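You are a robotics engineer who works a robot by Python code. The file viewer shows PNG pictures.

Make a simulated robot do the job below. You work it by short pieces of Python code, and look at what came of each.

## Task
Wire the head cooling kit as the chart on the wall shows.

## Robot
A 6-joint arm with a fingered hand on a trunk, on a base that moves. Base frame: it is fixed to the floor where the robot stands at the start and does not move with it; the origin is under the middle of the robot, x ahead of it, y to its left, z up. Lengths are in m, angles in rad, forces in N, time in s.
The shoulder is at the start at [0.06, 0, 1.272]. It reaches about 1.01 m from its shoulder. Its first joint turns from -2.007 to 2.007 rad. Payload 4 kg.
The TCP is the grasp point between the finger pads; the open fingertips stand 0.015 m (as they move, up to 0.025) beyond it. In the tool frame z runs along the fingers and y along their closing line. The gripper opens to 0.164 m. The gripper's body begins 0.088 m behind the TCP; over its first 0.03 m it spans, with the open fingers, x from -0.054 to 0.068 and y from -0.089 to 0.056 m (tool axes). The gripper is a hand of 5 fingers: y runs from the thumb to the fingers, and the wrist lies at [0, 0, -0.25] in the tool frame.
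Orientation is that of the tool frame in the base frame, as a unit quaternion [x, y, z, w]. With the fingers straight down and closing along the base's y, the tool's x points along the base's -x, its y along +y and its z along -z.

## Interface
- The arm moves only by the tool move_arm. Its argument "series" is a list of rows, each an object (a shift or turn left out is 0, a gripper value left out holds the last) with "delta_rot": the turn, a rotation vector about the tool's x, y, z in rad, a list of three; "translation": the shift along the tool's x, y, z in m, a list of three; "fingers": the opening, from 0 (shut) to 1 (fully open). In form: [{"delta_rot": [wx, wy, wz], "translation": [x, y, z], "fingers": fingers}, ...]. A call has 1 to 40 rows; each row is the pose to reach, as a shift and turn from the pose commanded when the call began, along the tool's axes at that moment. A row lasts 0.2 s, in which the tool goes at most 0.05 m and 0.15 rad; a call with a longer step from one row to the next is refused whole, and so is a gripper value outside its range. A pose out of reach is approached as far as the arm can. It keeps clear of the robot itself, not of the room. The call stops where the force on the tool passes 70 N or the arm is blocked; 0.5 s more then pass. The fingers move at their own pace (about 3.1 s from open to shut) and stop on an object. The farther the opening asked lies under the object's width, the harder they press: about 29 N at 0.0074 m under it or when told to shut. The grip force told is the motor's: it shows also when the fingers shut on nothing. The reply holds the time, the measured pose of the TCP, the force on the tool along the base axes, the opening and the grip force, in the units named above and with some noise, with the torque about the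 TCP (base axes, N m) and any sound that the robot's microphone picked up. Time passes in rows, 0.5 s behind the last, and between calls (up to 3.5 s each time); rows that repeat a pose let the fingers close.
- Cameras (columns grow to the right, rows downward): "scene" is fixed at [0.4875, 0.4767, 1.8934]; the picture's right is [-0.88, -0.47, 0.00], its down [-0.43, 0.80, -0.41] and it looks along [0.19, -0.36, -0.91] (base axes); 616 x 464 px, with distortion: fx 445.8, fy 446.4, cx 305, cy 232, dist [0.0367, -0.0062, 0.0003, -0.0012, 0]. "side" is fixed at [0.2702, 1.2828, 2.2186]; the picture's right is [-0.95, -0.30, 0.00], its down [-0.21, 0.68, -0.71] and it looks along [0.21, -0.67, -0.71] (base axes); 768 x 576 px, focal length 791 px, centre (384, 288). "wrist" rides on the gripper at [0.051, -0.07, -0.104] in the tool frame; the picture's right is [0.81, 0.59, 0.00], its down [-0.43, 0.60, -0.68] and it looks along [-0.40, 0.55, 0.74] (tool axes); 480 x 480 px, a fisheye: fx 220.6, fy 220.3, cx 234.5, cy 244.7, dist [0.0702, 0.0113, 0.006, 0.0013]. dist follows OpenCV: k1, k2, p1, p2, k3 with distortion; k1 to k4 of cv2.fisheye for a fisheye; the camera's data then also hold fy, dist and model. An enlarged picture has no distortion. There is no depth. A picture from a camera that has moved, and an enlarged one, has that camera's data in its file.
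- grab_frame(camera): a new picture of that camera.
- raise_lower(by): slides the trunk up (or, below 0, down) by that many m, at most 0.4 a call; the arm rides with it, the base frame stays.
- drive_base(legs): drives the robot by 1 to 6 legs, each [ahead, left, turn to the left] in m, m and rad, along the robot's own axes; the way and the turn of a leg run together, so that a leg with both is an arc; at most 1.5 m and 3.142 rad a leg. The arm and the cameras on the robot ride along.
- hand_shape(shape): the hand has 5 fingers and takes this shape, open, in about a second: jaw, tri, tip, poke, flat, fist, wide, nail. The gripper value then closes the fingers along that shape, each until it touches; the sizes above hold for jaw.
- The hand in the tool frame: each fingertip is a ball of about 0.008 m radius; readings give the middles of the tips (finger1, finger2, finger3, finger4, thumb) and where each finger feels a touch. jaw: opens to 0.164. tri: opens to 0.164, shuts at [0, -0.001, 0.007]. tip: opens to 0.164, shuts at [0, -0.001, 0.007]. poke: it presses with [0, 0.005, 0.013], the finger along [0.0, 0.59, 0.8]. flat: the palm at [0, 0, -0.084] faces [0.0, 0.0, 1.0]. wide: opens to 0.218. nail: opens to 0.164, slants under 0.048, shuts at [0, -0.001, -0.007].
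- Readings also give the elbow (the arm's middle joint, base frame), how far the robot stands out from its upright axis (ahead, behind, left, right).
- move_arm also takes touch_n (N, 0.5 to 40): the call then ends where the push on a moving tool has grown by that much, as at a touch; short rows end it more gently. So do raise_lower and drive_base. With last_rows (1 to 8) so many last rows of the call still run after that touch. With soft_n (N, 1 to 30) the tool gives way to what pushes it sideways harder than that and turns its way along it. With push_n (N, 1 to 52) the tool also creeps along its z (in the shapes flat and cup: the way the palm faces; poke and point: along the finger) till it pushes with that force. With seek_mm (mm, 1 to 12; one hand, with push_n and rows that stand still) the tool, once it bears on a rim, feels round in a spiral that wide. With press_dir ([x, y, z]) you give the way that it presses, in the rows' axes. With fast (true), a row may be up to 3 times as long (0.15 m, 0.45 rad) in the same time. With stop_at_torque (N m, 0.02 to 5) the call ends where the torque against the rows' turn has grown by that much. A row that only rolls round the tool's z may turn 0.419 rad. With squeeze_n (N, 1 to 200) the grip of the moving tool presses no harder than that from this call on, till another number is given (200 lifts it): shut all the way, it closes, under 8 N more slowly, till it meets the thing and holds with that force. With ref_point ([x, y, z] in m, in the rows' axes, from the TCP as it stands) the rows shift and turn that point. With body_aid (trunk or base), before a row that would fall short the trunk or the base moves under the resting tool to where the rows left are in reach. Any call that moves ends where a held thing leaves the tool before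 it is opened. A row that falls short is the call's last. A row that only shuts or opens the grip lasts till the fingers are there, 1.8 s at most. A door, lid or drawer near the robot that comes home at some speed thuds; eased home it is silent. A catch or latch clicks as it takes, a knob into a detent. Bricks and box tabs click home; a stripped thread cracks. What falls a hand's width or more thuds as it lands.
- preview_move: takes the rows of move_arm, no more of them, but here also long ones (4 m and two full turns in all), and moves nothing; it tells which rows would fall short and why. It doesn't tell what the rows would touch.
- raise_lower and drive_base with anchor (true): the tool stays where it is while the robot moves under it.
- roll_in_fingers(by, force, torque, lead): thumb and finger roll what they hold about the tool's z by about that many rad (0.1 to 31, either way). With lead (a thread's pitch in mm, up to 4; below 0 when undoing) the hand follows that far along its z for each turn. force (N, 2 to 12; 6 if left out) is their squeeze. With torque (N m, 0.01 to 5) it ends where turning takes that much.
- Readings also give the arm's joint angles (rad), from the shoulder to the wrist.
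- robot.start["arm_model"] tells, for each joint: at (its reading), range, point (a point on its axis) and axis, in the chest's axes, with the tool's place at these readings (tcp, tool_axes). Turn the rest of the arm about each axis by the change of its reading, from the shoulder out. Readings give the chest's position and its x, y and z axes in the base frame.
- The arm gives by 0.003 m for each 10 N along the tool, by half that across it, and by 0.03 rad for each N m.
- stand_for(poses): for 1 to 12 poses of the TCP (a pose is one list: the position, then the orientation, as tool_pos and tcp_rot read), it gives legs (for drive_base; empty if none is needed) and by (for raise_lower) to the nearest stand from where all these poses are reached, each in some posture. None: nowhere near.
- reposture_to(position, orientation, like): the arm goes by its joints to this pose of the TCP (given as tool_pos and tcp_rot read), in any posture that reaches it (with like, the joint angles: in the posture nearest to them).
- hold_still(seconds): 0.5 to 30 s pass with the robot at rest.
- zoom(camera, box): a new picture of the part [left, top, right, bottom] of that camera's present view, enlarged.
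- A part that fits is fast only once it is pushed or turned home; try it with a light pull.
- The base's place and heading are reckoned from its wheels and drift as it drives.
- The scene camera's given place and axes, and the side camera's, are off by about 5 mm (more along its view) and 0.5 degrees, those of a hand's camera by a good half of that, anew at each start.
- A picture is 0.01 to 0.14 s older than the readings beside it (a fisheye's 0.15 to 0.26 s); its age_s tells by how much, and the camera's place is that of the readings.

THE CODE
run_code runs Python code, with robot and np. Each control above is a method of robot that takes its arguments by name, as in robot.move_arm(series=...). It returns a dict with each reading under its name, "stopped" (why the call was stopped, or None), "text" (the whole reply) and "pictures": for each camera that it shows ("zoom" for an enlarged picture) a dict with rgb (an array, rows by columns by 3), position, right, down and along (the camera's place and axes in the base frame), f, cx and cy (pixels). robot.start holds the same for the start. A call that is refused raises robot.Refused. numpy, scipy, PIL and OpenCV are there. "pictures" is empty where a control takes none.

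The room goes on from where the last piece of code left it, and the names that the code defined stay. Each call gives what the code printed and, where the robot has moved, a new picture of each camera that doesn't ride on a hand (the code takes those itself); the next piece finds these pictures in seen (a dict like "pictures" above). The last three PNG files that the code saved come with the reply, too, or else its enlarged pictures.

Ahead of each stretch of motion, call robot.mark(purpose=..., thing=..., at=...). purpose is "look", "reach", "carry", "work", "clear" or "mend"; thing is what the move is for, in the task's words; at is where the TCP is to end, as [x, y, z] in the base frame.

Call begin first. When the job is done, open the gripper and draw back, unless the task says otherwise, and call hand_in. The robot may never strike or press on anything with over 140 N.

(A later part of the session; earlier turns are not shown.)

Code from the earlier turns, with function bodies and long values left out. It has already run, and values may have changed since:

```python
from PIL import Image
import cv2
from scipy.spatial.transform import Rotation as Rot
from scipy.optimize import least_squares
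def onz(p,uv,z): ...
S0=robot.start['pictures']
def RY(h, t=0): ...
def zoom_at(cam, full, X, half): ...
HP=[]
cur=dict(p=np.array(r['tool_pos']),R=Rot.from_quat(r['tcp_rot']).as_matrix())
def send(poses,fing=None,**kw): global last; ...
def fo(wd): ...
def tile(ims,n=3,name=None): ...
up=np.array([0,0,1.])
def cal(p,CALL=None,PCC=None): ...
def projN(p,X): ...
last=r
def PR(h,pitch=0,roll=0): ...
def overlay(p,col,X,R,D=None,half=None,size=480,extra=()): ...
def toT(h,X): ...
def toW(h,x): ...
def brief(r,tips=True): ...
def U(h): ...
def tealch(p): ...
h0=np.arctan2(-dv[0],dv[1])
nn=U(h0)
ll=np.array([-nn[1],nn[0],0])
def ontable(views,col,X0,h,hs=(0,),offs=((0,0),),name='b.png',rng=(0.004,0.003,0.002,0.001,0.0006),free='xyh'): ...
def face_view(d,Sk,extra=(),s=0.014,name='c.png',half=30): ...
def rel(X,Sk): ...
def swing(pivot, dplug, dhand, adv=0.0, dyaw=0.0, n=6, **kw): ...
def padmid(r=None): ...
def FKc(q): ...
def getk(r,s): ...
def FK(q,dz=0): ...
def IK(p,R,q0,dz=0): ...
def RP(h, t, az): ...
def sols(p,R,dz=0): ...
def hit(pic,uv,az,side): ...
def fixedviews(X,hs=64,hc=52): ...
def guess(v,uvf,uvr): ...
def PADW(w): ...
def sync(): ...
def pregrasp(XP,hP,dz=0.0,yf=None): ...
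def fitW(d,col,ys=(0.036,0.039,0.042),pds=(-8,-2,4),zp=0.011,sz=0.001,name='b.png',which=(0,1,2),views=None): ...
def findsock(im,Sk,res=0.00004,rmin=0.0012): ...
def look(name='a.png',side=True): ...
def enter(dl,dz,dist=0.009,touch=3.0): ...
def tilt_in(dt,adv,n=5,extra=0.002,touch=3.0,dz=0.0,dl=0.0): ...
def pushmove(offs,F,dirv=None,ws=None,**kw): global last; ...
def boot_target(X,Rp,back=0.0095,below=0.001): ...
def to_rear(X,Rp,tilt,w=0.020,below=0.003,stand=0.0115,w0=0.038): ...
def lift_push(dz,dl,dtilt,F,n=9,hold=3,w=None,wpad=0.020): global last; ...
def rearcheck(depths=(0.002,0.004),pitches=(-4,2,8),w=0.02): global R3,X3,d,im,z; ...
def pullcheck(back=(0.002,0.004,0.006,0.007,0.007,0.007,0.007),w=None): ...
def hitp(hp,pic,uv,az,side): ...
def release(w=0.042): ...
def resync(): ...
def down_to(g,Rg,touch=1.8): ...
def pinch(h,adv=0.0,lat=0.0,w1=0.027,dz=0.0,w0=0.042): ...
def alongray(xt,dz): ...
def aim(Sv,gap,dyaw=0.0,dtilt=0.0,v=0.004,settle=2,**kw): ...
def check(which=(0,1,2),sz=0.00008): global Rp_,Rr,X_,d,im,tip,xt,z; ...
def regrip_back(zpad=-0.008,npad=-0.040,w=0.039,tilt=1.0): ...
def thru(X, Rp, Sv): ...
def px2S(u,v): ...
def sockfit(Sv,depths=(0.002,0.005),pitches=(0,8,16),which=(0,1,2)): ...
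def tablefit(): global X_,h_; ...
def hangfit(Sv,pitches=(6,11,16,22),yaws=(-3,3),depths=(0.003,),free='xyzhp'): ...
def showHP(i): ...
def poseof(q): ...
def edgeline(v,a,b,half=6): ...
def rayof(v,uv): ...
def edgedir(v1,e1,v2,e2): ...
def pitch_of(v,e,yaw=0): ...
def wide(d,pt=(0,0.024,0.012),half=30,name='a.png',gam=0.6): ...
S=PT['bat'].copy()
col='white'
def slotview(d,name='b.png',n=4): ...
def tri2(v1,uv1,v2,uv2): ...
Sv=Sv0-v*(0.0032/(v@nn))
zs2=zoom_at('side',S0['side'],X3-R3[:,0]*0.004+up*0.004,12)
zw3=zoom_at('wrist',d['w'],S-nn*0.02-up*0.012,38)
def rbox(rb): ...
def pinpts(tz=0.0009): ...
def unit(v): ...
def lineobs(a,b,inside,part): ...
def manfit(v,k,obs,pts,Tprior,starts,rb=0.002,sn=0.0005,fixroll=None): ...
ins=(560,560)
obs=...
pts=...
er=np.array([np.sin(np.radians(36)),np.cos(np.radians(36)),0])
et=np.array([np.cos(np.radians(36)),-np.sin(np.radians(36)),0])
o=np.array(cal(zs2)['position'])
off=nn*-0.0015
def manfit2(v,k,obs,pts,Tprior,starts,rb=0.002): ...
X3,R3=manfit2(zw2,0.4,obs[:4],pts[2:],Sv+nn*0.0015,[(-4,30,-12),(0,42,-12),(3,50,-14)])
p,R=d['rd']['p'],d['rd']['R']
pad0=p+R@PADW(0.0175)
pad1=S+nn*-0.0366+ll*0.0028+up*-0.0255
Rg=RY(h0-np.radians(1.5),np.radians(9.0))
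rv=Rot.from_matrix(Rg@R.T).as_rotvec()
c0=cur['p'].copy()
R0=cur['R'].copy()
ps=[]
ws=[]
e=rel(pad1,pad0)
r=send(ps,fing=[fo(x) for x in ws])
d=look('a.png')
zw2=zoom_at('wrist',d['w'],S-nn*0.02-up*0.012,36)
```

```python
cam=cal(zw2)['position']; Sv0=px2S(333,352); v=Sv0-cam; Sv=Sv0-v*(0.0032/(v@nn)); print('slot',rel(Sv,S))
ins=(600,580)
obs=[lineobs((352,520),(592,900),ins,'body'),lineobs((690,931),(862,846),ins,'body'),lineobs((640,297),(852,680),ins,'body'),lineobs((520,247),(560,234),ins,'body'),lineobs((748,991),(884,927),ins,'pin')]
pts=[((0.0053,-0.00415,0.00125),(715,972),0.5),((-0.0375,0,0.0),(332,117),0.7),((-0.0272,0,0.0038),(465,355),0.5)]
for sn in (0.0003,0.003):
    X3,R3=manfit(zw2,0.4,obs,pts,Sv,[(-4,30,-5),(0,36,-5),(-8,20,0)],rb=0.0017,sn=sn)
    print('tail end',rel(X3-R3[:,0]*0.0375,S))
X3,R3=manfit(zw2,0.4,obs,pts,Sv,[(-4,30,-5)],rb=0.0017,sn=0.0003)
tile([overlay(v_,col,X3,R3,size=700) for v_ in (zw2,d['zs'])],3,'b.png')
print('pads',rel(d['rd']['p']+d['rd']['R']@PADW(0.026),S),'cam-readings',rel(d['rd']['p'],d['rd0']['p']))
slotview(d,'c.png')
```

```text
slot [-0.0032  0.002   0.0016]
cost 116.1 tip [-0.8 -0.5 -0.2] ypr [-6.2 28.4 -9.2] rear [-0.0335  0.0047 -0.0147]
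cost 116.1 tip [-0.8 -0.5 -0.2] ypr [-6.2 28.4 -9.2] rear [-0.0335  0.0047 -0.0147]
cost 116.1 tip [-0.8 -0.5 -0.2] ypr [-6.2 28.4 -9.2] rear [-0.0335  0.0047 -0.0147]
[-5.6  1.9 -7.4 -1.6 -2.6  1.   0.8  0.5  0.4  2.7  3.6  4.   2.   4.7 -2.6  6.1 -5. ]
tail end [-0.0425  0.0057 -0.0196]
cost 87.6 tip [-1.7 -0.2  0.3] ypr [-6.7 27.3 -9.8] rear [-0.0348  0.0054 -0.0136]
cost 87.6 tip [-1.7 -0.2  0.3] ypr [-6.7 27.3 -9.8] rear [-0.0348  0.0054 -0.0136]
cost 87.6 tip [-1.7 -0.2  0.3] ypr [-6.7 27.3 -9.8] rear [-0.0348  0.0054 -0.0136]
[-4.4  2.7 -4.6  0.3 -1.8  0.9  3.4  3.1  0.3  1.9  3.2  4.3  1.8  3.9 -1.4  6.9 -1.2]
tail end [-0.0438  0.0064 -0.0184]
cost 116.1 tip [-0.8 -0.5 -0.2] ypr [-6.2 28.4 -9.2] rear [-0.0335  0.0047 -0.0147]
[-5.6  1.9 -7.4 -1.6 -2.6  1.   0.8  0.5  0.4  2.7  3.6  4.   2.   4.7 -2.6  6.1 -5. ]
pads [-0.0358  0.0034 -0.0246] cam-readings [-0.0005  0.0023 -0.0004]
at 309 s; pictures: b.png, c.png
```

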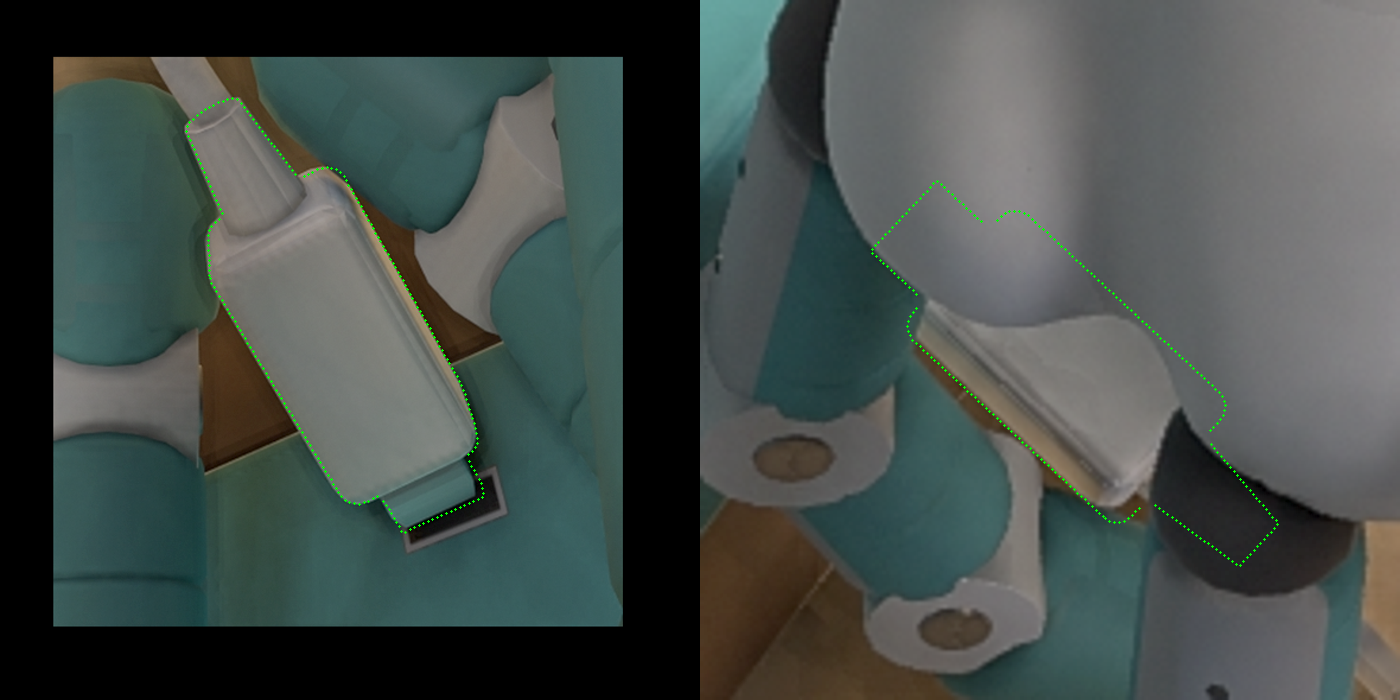

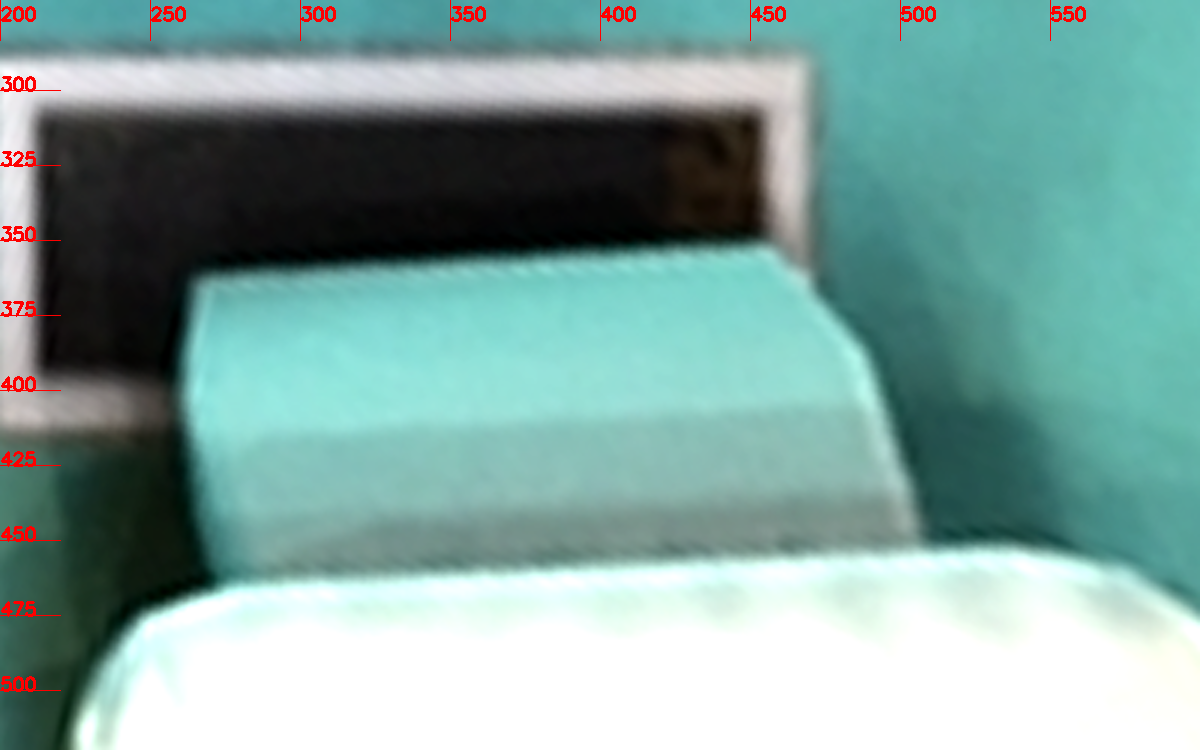

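```python
p,R=d['rd']['p'],d['rd']['R']; pad0=p+R@PADW(0.026)
pad1=X3-R3[:,0]*(0.0272-0.0060)+R3[:,2]*0.0008; print('pads to',rel(pad1,S))
Rg=Rot.from_rotvec(U(h0)*np.radians(-6)).as_matrix()@RY(h0-np.radians(2.5),np.radians(14.5)); rv=Rot.from_matrix(Rg@R.T).as_rotvec()
# clearance of both knuckles from the battery's face
for sg in (1,-1):
    for nm,rr,zz_ in (('PIP',0.0575,-0.034),('mid',0.051,-0.02),('DIP',0.045,-0.006)):
        K=pad1-Rg@PADW(0.044)+Rg@np.array([sg*rr*0.588,rr*0.809,zz_]); print(sg,nm,rel(K+nn*0.009,S))
robot.mark(purpose='mend',thing='white plug at BATTERY OUT (pads beside its body)',at=[float(v) for v in pad1-Rg@PADW(0.044)])
c0=cur['p'].copy(); R0=cur['R'].copy(); ps=[]; ws=[]; e=rel(pad1,pad0)
for sn_,sl,sz_,sr,w in ((-0.1,0.5,0.0,0.05,0.035),(-0.1,1,0.05,0.2,0.044),(0.1,1,0.3,0.5,0.044),(0.5,1,0.65,0.8,0.044),(0.85,1,0.9,1,0.044),(1,1,1,1,0.044),(1,1,1,1,0.044)):
    Q=Rot.from_rotvec(rv*sr).as_matrix(); pad=pad0+nn*e[0]*sn_+ll*e[1]*sl+up*e[2]*sz_
    ps.append((c0+(pad-Q@R@PADW(w)-p),Q@R0)); ws.append(w)
r=send(ps,fing=[fo(x) for x in ws]); brief(r); print('pads',rel(padmid(),S))
d=look('a.png'); z,im=face_view(d,S)
zw2=zoom_at('wrist',d['w'],S-nn*0.02-up*0.010,36); zw2['pose']=d['w']['pose']
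Image.fromarray(np.clip(255*(cv2.resize(zw2['rgb'],(1200,1200),interpolation=cv2.INTER_CUBIC)/150.)**0.9,0,255).astype(np.uint8)).save('b.png')
```

```text
pads to [-0.0286  0.0043 -0.0111]
1 PIP [-0.0069  0.0421  0.0304]
1 mid [-0.0086  0.0369  0.016 ]
1 DIP [-0.01    0.0319  0.0017]
-1 PIP [-0.0098 -0.025   0.0374]
-1 mid [-0.0112 -0.0227  0.0223]
-1 DIP [-0.0123 -0.0207  0.0072]
t 310.1 stop None p [0.7616, 0.4119, 0.8847] h -10.91 tilt 14.66 roll -6.11 F [0.8, 0.4, 0.5] T [0.0, 0.0, -0.01] w 0.0439 ff 0.1
  tips [[0.0276, -0.0093, 0.0074], [0.018, 0.0242, 0.0064], [-0.0166, 0.0238, 0.0062], [-0.0289, -0.0085, 0.0066], [0.0003, -0.0305, 0.006]]
pads [-0.0291  0.0042 -0.0108]
at 310 s; pictures: scene, side, a.png, c.png, b.png
```

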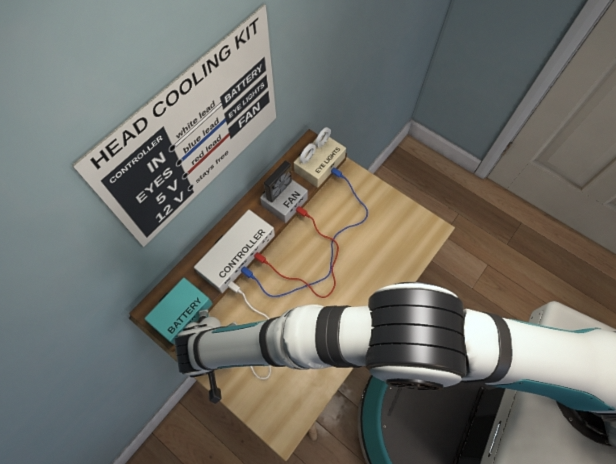

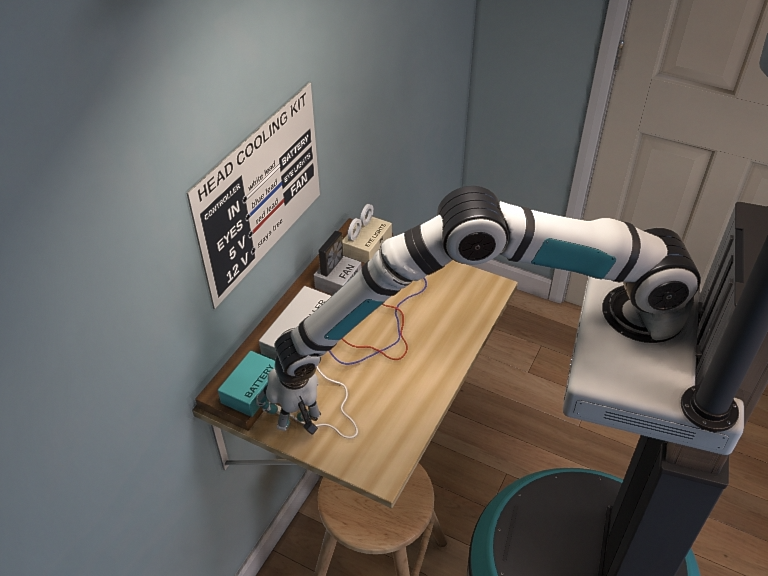

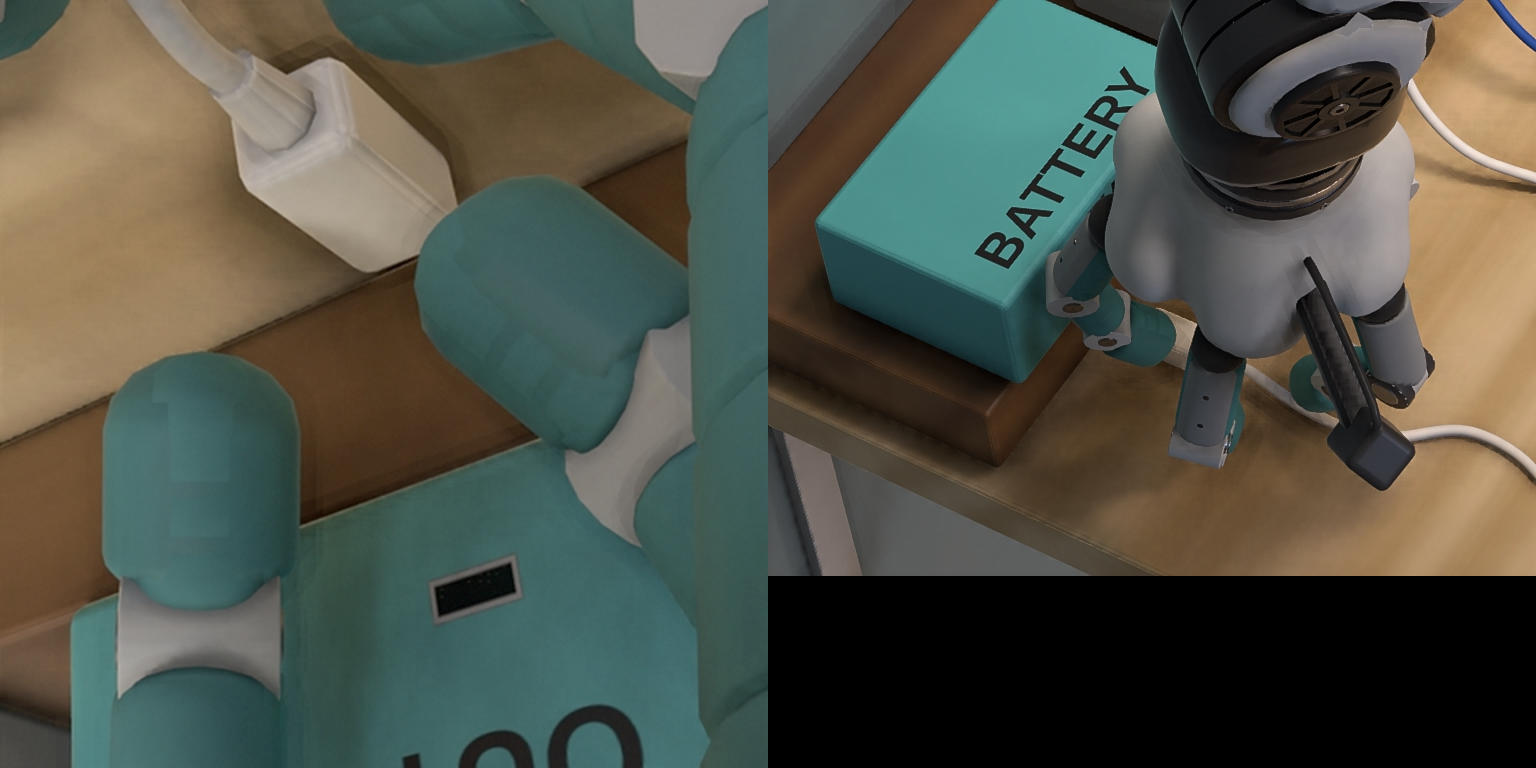

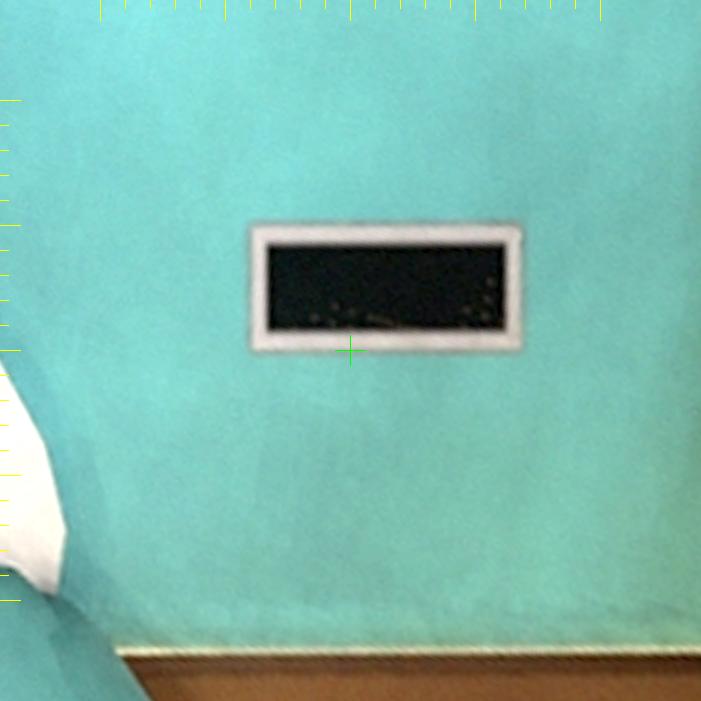

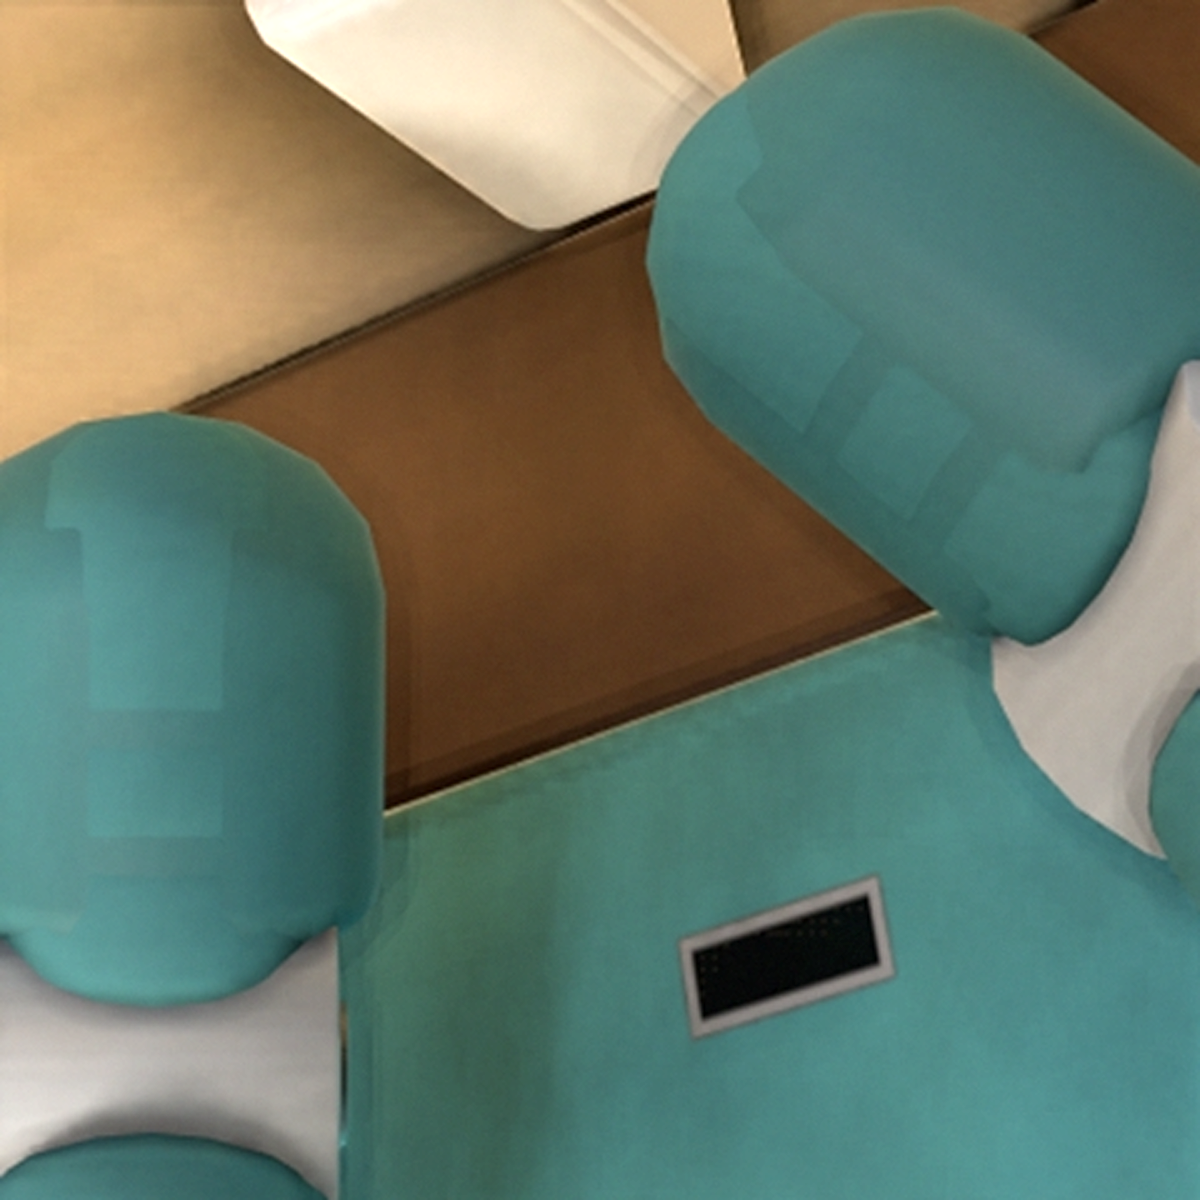

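```python
k=d['zt']['rgb'].shape[0]/768
a,hg=guess(d['zt'],(420*k,225*k),(235*k,78*k)); print(a,np.degrees(hg))
zt2=zoom_at('wrist',d['w'],a-U(hg)*0.015,44); zt2['pose']=d['w']['pose']
XP,hP=ontable([zt2],col,a,hg,hs=(-5,0,5),offs=((0,0),(0.003,0),(-0.003,0),(0,0.003),(0,-0.003)),name='b.png')
print('face rel S',rel(XP,S),'yaw',np.degrees(hP-h0))
# slot by two wrist views from different directions
rays=[]
for i,uv in ((-1,(386,287)),(-2,(333,352)),(-3,(363,363)),(-4,(374,371))):
    dd=HP[i]; c=cal(dd['zt'])['position']; P=S-ll*(uv[0]-350)*0.00004-up*(uv[1]-350)*0.00004; v=(P-c)/((P-c)@nn); rays.append((P,v)); print(rel(P,S),rel(v,0*v))
for de in (0,0.0016,0.0032): print(de,np.round([rel(P-v*de,S)[1:]*1000 for P,v in rays],1).tolist())
zs=zoom_at('side',S0['side'],S-nn*0.05-up*0.03,60); Image.fromarray((255*(zs['rgb']/255.)**0.75).astype(np.uint8)).save('a.png')
w=d['w']['rgb']; Image.fromarray((255*(cv2.resize(w,None,fx=2,fy=2,interpolation=cv2.INTER_CUBIC)/255.)**0.8).astype(np.uint8)).save('c.png')
```

```text
[0.8079 0.401  0.8545] -8.419824769010164
on table [0.807  0.4004 0.8545] -9.7 score 40.2
face rel S [-0.0072  0.0012 -0.041 ] yaw 0.546546225973222
[-0.     -0.0014  0.0025] [ 1.     -0.4816 -0.4396]
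[ 0.      0.0007 -0.0001] [ 1.     -0.425  -0.5262]
[ 0.     -0.0005 -0.0005] [ 1.     -0.479  -0.7332]
[ 0.     -0.001  -0.0008] [ 1.     -0.3919 -0.7404]
0 [[-1.4, 2.5], [0.7, -0.1], [-0.5, -0.5], [-1.0, -0.8]]
0.0016 [[-0.7, 3.2], [1.4, 0.8], [0.2, 0.7], [-0.3, 0.3]]
0.0032 [[0.1, 3.9], [2.0, 1.6], [1.0, 1.8], [0.3, 1.5]]
at 310 s; pictures: b.png, a.png, c.png
```

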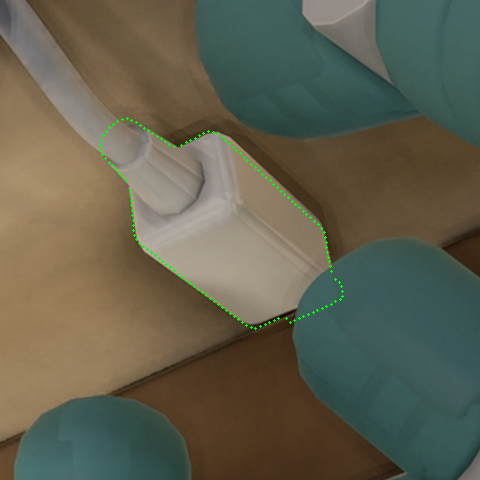

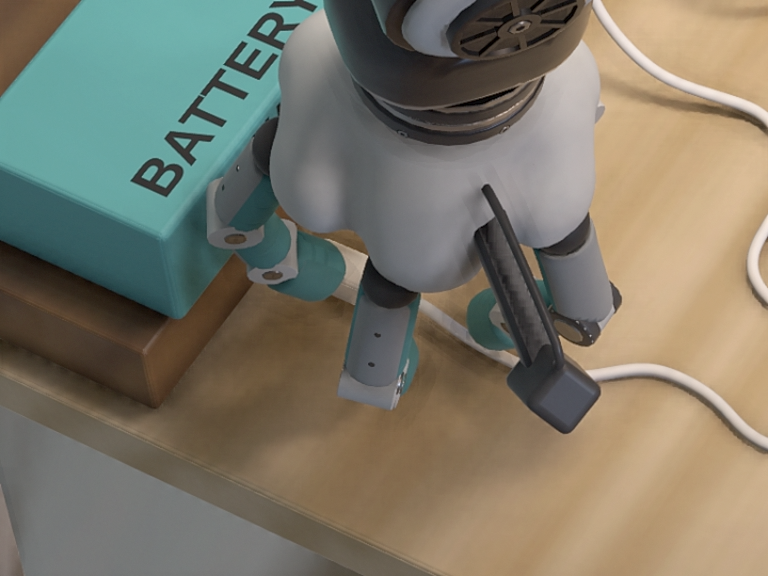

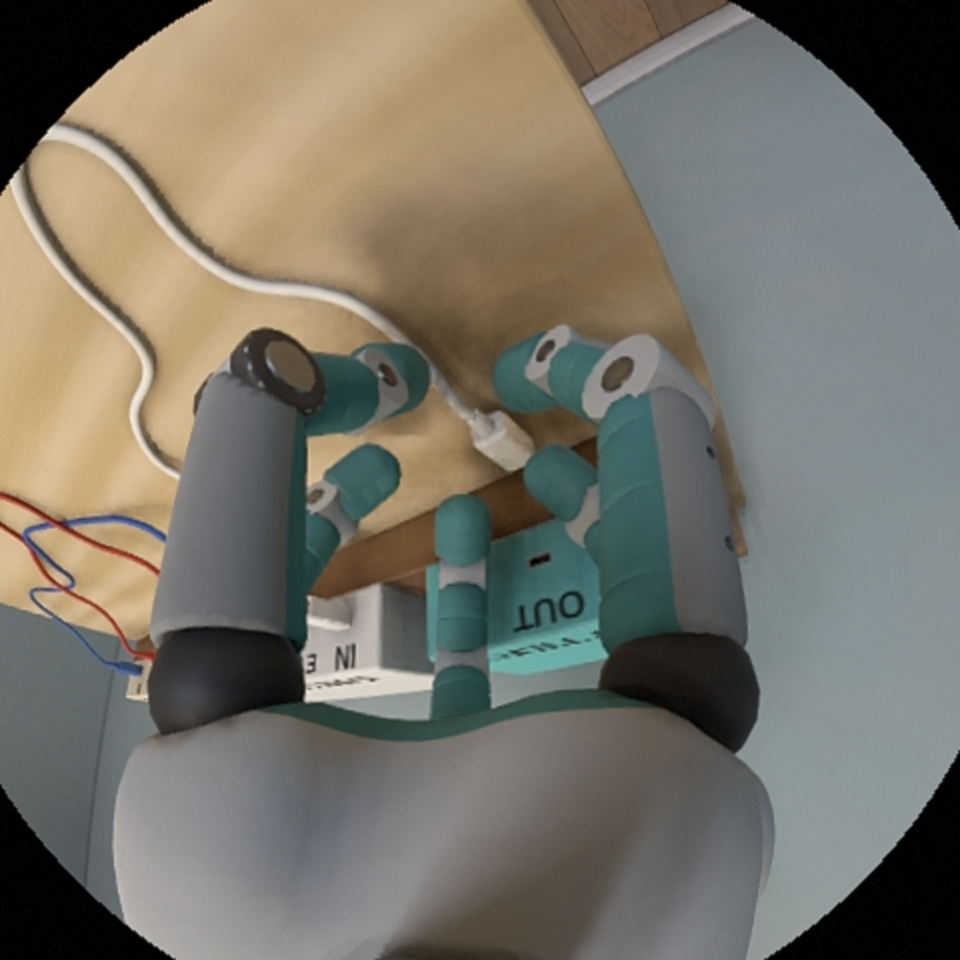

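```python
def knuckles(p,R,w):
    out=[]
    for sg in (1,-1):
        for rr,zz_ in ((0.0483+(w-0.0175)*0.35,-0.036),(0.0328+(w-0.0175)*0.46,-0.006)):
            out.append(rel(p+R@np.array([sg*rr*0.588,rr*0.809,zz_]),S)[0]+0.009)
    return round((-0.0032-max(out))*1000,1)
def padpath(keys,R1):
    # keys: (pad position, share of the turn, opening)
    p,R=d['rd']['p'],d['rd']['R']; rv=Rot.from_matrix(R1@R.T).as_rotvec(); c0=cur['p'].copy(); R0=cur['R'].copy(); ps=[]; cl=[]
    for pad,sr,w in keys:
        Q=Rot.from_rotvec(rv*sr).as_matrix(); t=pad-Q@R@PADW(w); ps.append((c0+t-p,Q@R0)); cl.append(knuckles(t,Q@R,w))
    print('knuckle clearance mm',cl); return ps,[fo(k[2]) for k in keys]
def at(n_,l_,z_): return S+nn*n_+ll*l_+up*z_
p,R=d['rd']['p'],d['rd']['R']; print(rel(p+R@PADW(0.044),S))
lp=rel(XP-U(hP)*0.036,S)[1]; R1=RY(hP,np.radians(-1))
keys=[(at(-0.034,0.004,-0.011),0.1,0.036),(at(-0.040,0.003,-0.013),0.35,0.027),(at(-0.044,0.002,-0.017),0.65,0.019),(at(-0.0445,lp,-0.022),0.9,0.015),(at(-0.0435,lp,-0.026),1,0.015),(at(-0.0432,lp,-0.028),1,0.015),(at(-0.0432,lp,-0.028),1,0.015)]
ps,fs=padpath(keys,R1)
robot.mark(purpose='mend',thing='white plug on the table (slide it clear of the battery)',at=[float(v) for v in at(-0.0432,lp,-0.035)-R1@PADW(0.015)])
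r=send(ps,fing=fs); brief(r); print('pads',rel(padmid(),S))
d=look('a.png')
X_,h_=ontable([d['zt']],col,XP,hP,offs=((0,0),(0.002,0),(-0.002,0),(0,0.002),(0,-0.002)),name='b.png'); print(rel(X_,S),'in tool',toT(d,X_),toT(d,X_-U(h_)*0.0375))
```

```text
[-0.028   0.0022 -0.0115]
knuckle clearance mm [np.float64(7.8), np.float64(10.0), np.float64(9.8), np.float64(6.7), np.float64(4.5), np.float64(4.2), np.float64(4.2)]
t 312.0 stop None p [0.7584, 0.4113, 0.8728] h -9.66 tilt -1.06 roll -0.01 F [0.5, 0.1, -0.2] T [-0.02, -0.02, -0.01] w 0.0166 ff 0.0
  tips [[0.0125, -0.0046, 0.0054], [0.007, 0.0107, 0.0038], [-0.0074, 0.01, 0.0052], [-0.0122, -0.0039, 0.0052], [0.0002, -0.0141, 0.0051]]
pads [-0.0467  0.0033 -0.0274]
on table [0.8105 0.4027 0.8545] -15.4 score 17.0
[-0.0042  0.0041 -0.041 ] in tool [0.0013 0.0533 0.0178] [0.005  0.0159 0.0184]
at 312 s; pictures: scene, side, a.png, b.png
```

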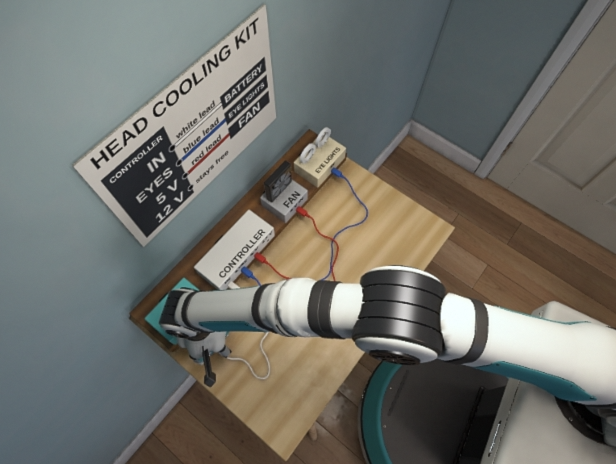

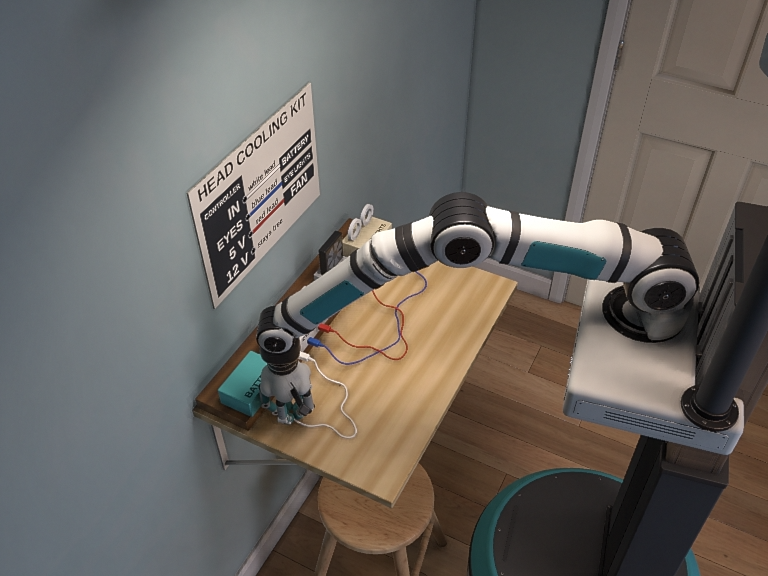

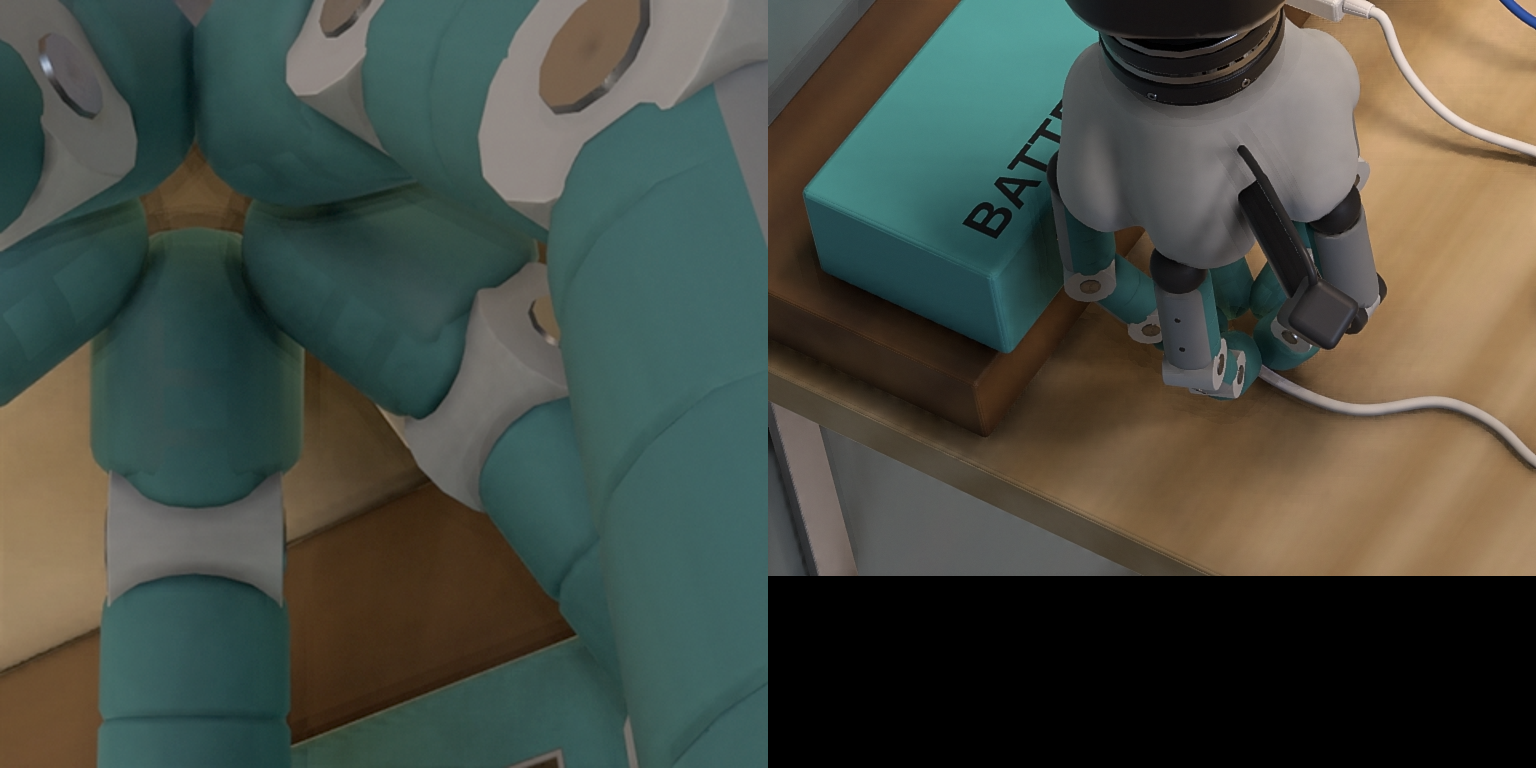

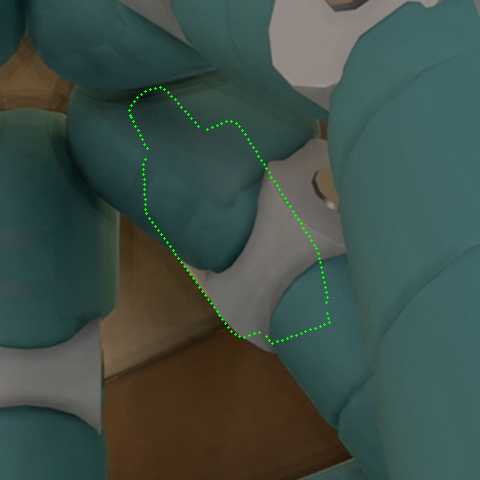

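```python
print(last['text'])
zz=wide(d,pt=(0,0.034,0.016),half=26,name='a.png')
Image.fromarray(overlay(zz,col,XP,PR(hP),size=900)).save('b.png')
p,R=d['rd']['p'],d['rd']['R']; print('cam pads',rel(p+R@np.array([0,0.0104,0.0045]),S),'cam-readings',rel(p,d['rd0']['p']),'tail end',rel(XP-U(hP)*0.0375,S))
zs=zoom_at('side',S0['side'],at(-0.05,0,-0.04),30); Image.fromarray(overlay(zs,col,XP,PR(hP),size=800,half=300)).save('c.png')
```

```text
time_s: 312.0
tool_pos: [0.7584, 0.4113, 0.8728]
tcp_rot: [0.764, 0.645, -0.006, -0.007]
force: [0.5, 0.1, -0.2]
torque: [-0.02, -0.02, -0.01]
width: 0.0166
finger_force: 0.0
shape: jaw
fingertips: [[0.0125, -0.0046, 0.0054], [0.007, 0.0107, 0.0038], [-0.0074, 0.01, 0.0052], [-0.0122, -0.0039, 0.0052], [0.0002, -0.0141, 0.0051]]
joint angles: [-0.305, 1.192, 0.0, 1.11, 0.01, 0.85, 0.466]
elbow: [0.4487, 0.3115, 1.3672]
joints allow a turn about the tool's z of: [2.443, -3.491]
trunk travel left (down, up): [-0.8, 0.19]
robot x, y, heading: [0.0614, 0.2078, -0.003]
stands out: [0.758, 0.331, 0.308, 0.308]
chest position: [0.064, 0.2108, 1.272]
chest axes: [[1.0, -0.0025, -0.0022], [0.0025, 1.0, -0.0016], [0.0022, 0.0016, 1.0]]
cam pads [-0.0468  0.0025 -0.027 ] cam-readings [-0.0002 -0.001   0.0003] tail end [-0.0447  0.0009 -0.041 ]
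at 312 s; pictures: a.png, b.png, c.png
```

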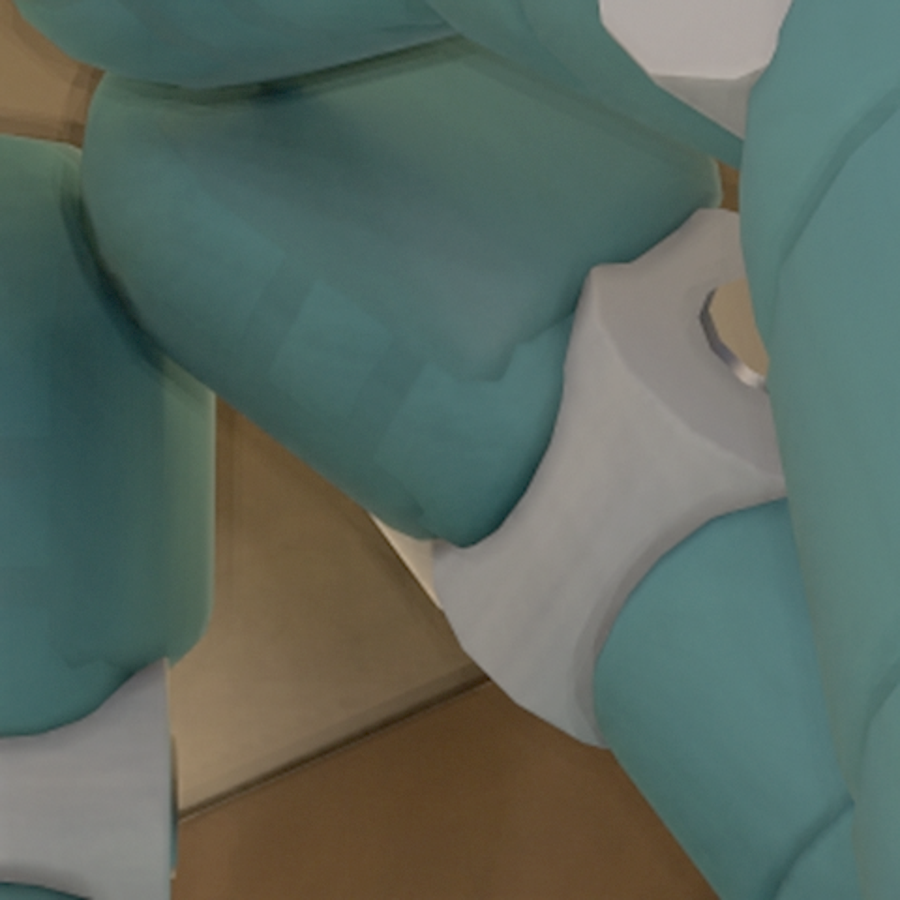

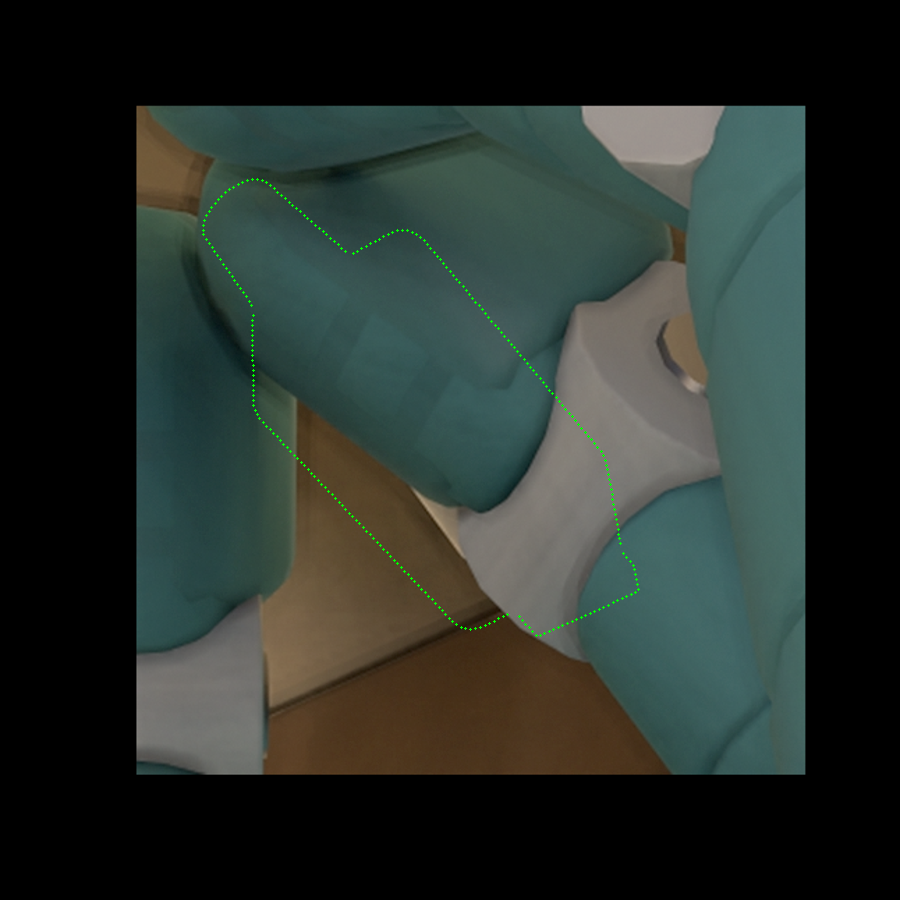

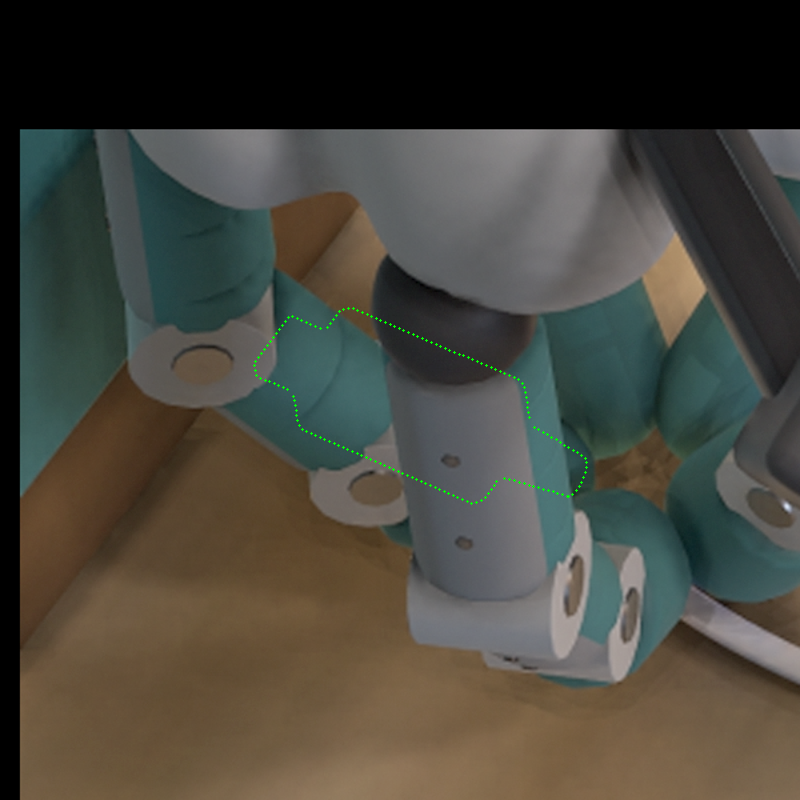

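```python
for uv in ((496,374),(520,389),(550,402),(590,410),(650,403)):
    print('cord',rel(onz(cal(d['zs']),uv,0.8513),S), rel(onz(cal(d['zs']),uv,0.8545),S))
k=zz['rgb'].shape[0]/900
for uv in ((372,516),(438,602)): print('edge',rel(onz(cal(zz),(uv[0]*k,uv[1]*k),0.8592),S))
for uv in ((200,812),(480,682)): print('shelf foot',rel(onz(cal(zz),(uv[0]*k,uv[1]*k),0.849),S))
w=d['w']['rgb']; Image.fromarray((255*(cv2.resize(w,None,fx=2,fy=2,interpolation=cv2.INTER_CUBIC)/255.)**0.8).astype(np.uint8)).save('c.png')
zq=zoom_at('wrist',d['w'],toW(d,[0,-0.03,0.02]),50); zq['pose']=d['w']['pose']; Image.fromarray((255*(cv2.resize(zq['rgb'],(900,900),interpolation=cv2.INTER_CUBIC)/255.)**0.7).astype(np.uint8)).save('b.png')
zc=zoom_at('scene',S0['scene'],at(-0.07,0,-0.04),40); Image.fromarray(zc['rgb']).save('a.png')
```

```text
cord [-0.0675  0.0096 -0.0442] [-0.069   0.0114 -0.041 ]
cord [-0.0783  0.0111 -0.0442] [-0.0797  0.0129 -0.041 ]
cord [-0.0904  0.011  -0.0442] [-0.0918  0.0128 -0.041 ]
cord [-0.1045  0.0075 -0.0442] [-0.1059  0.0093 -0.041 ]
cord [-0.1215 -0.0045 -0.0442] [-0.1228 -0.0026 -0.041 ]
edge [-0.0215 -0.0008 -0.0363]
edge [-0.0143 -0.0012 -0.0363]
shelf foot [ 0.0024 -0.0266 -0.0465]
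shelf foot [ 0.0021 -0.0074 -0.0465]
at 312 s; pictures: c.png, b.png, a.png
```

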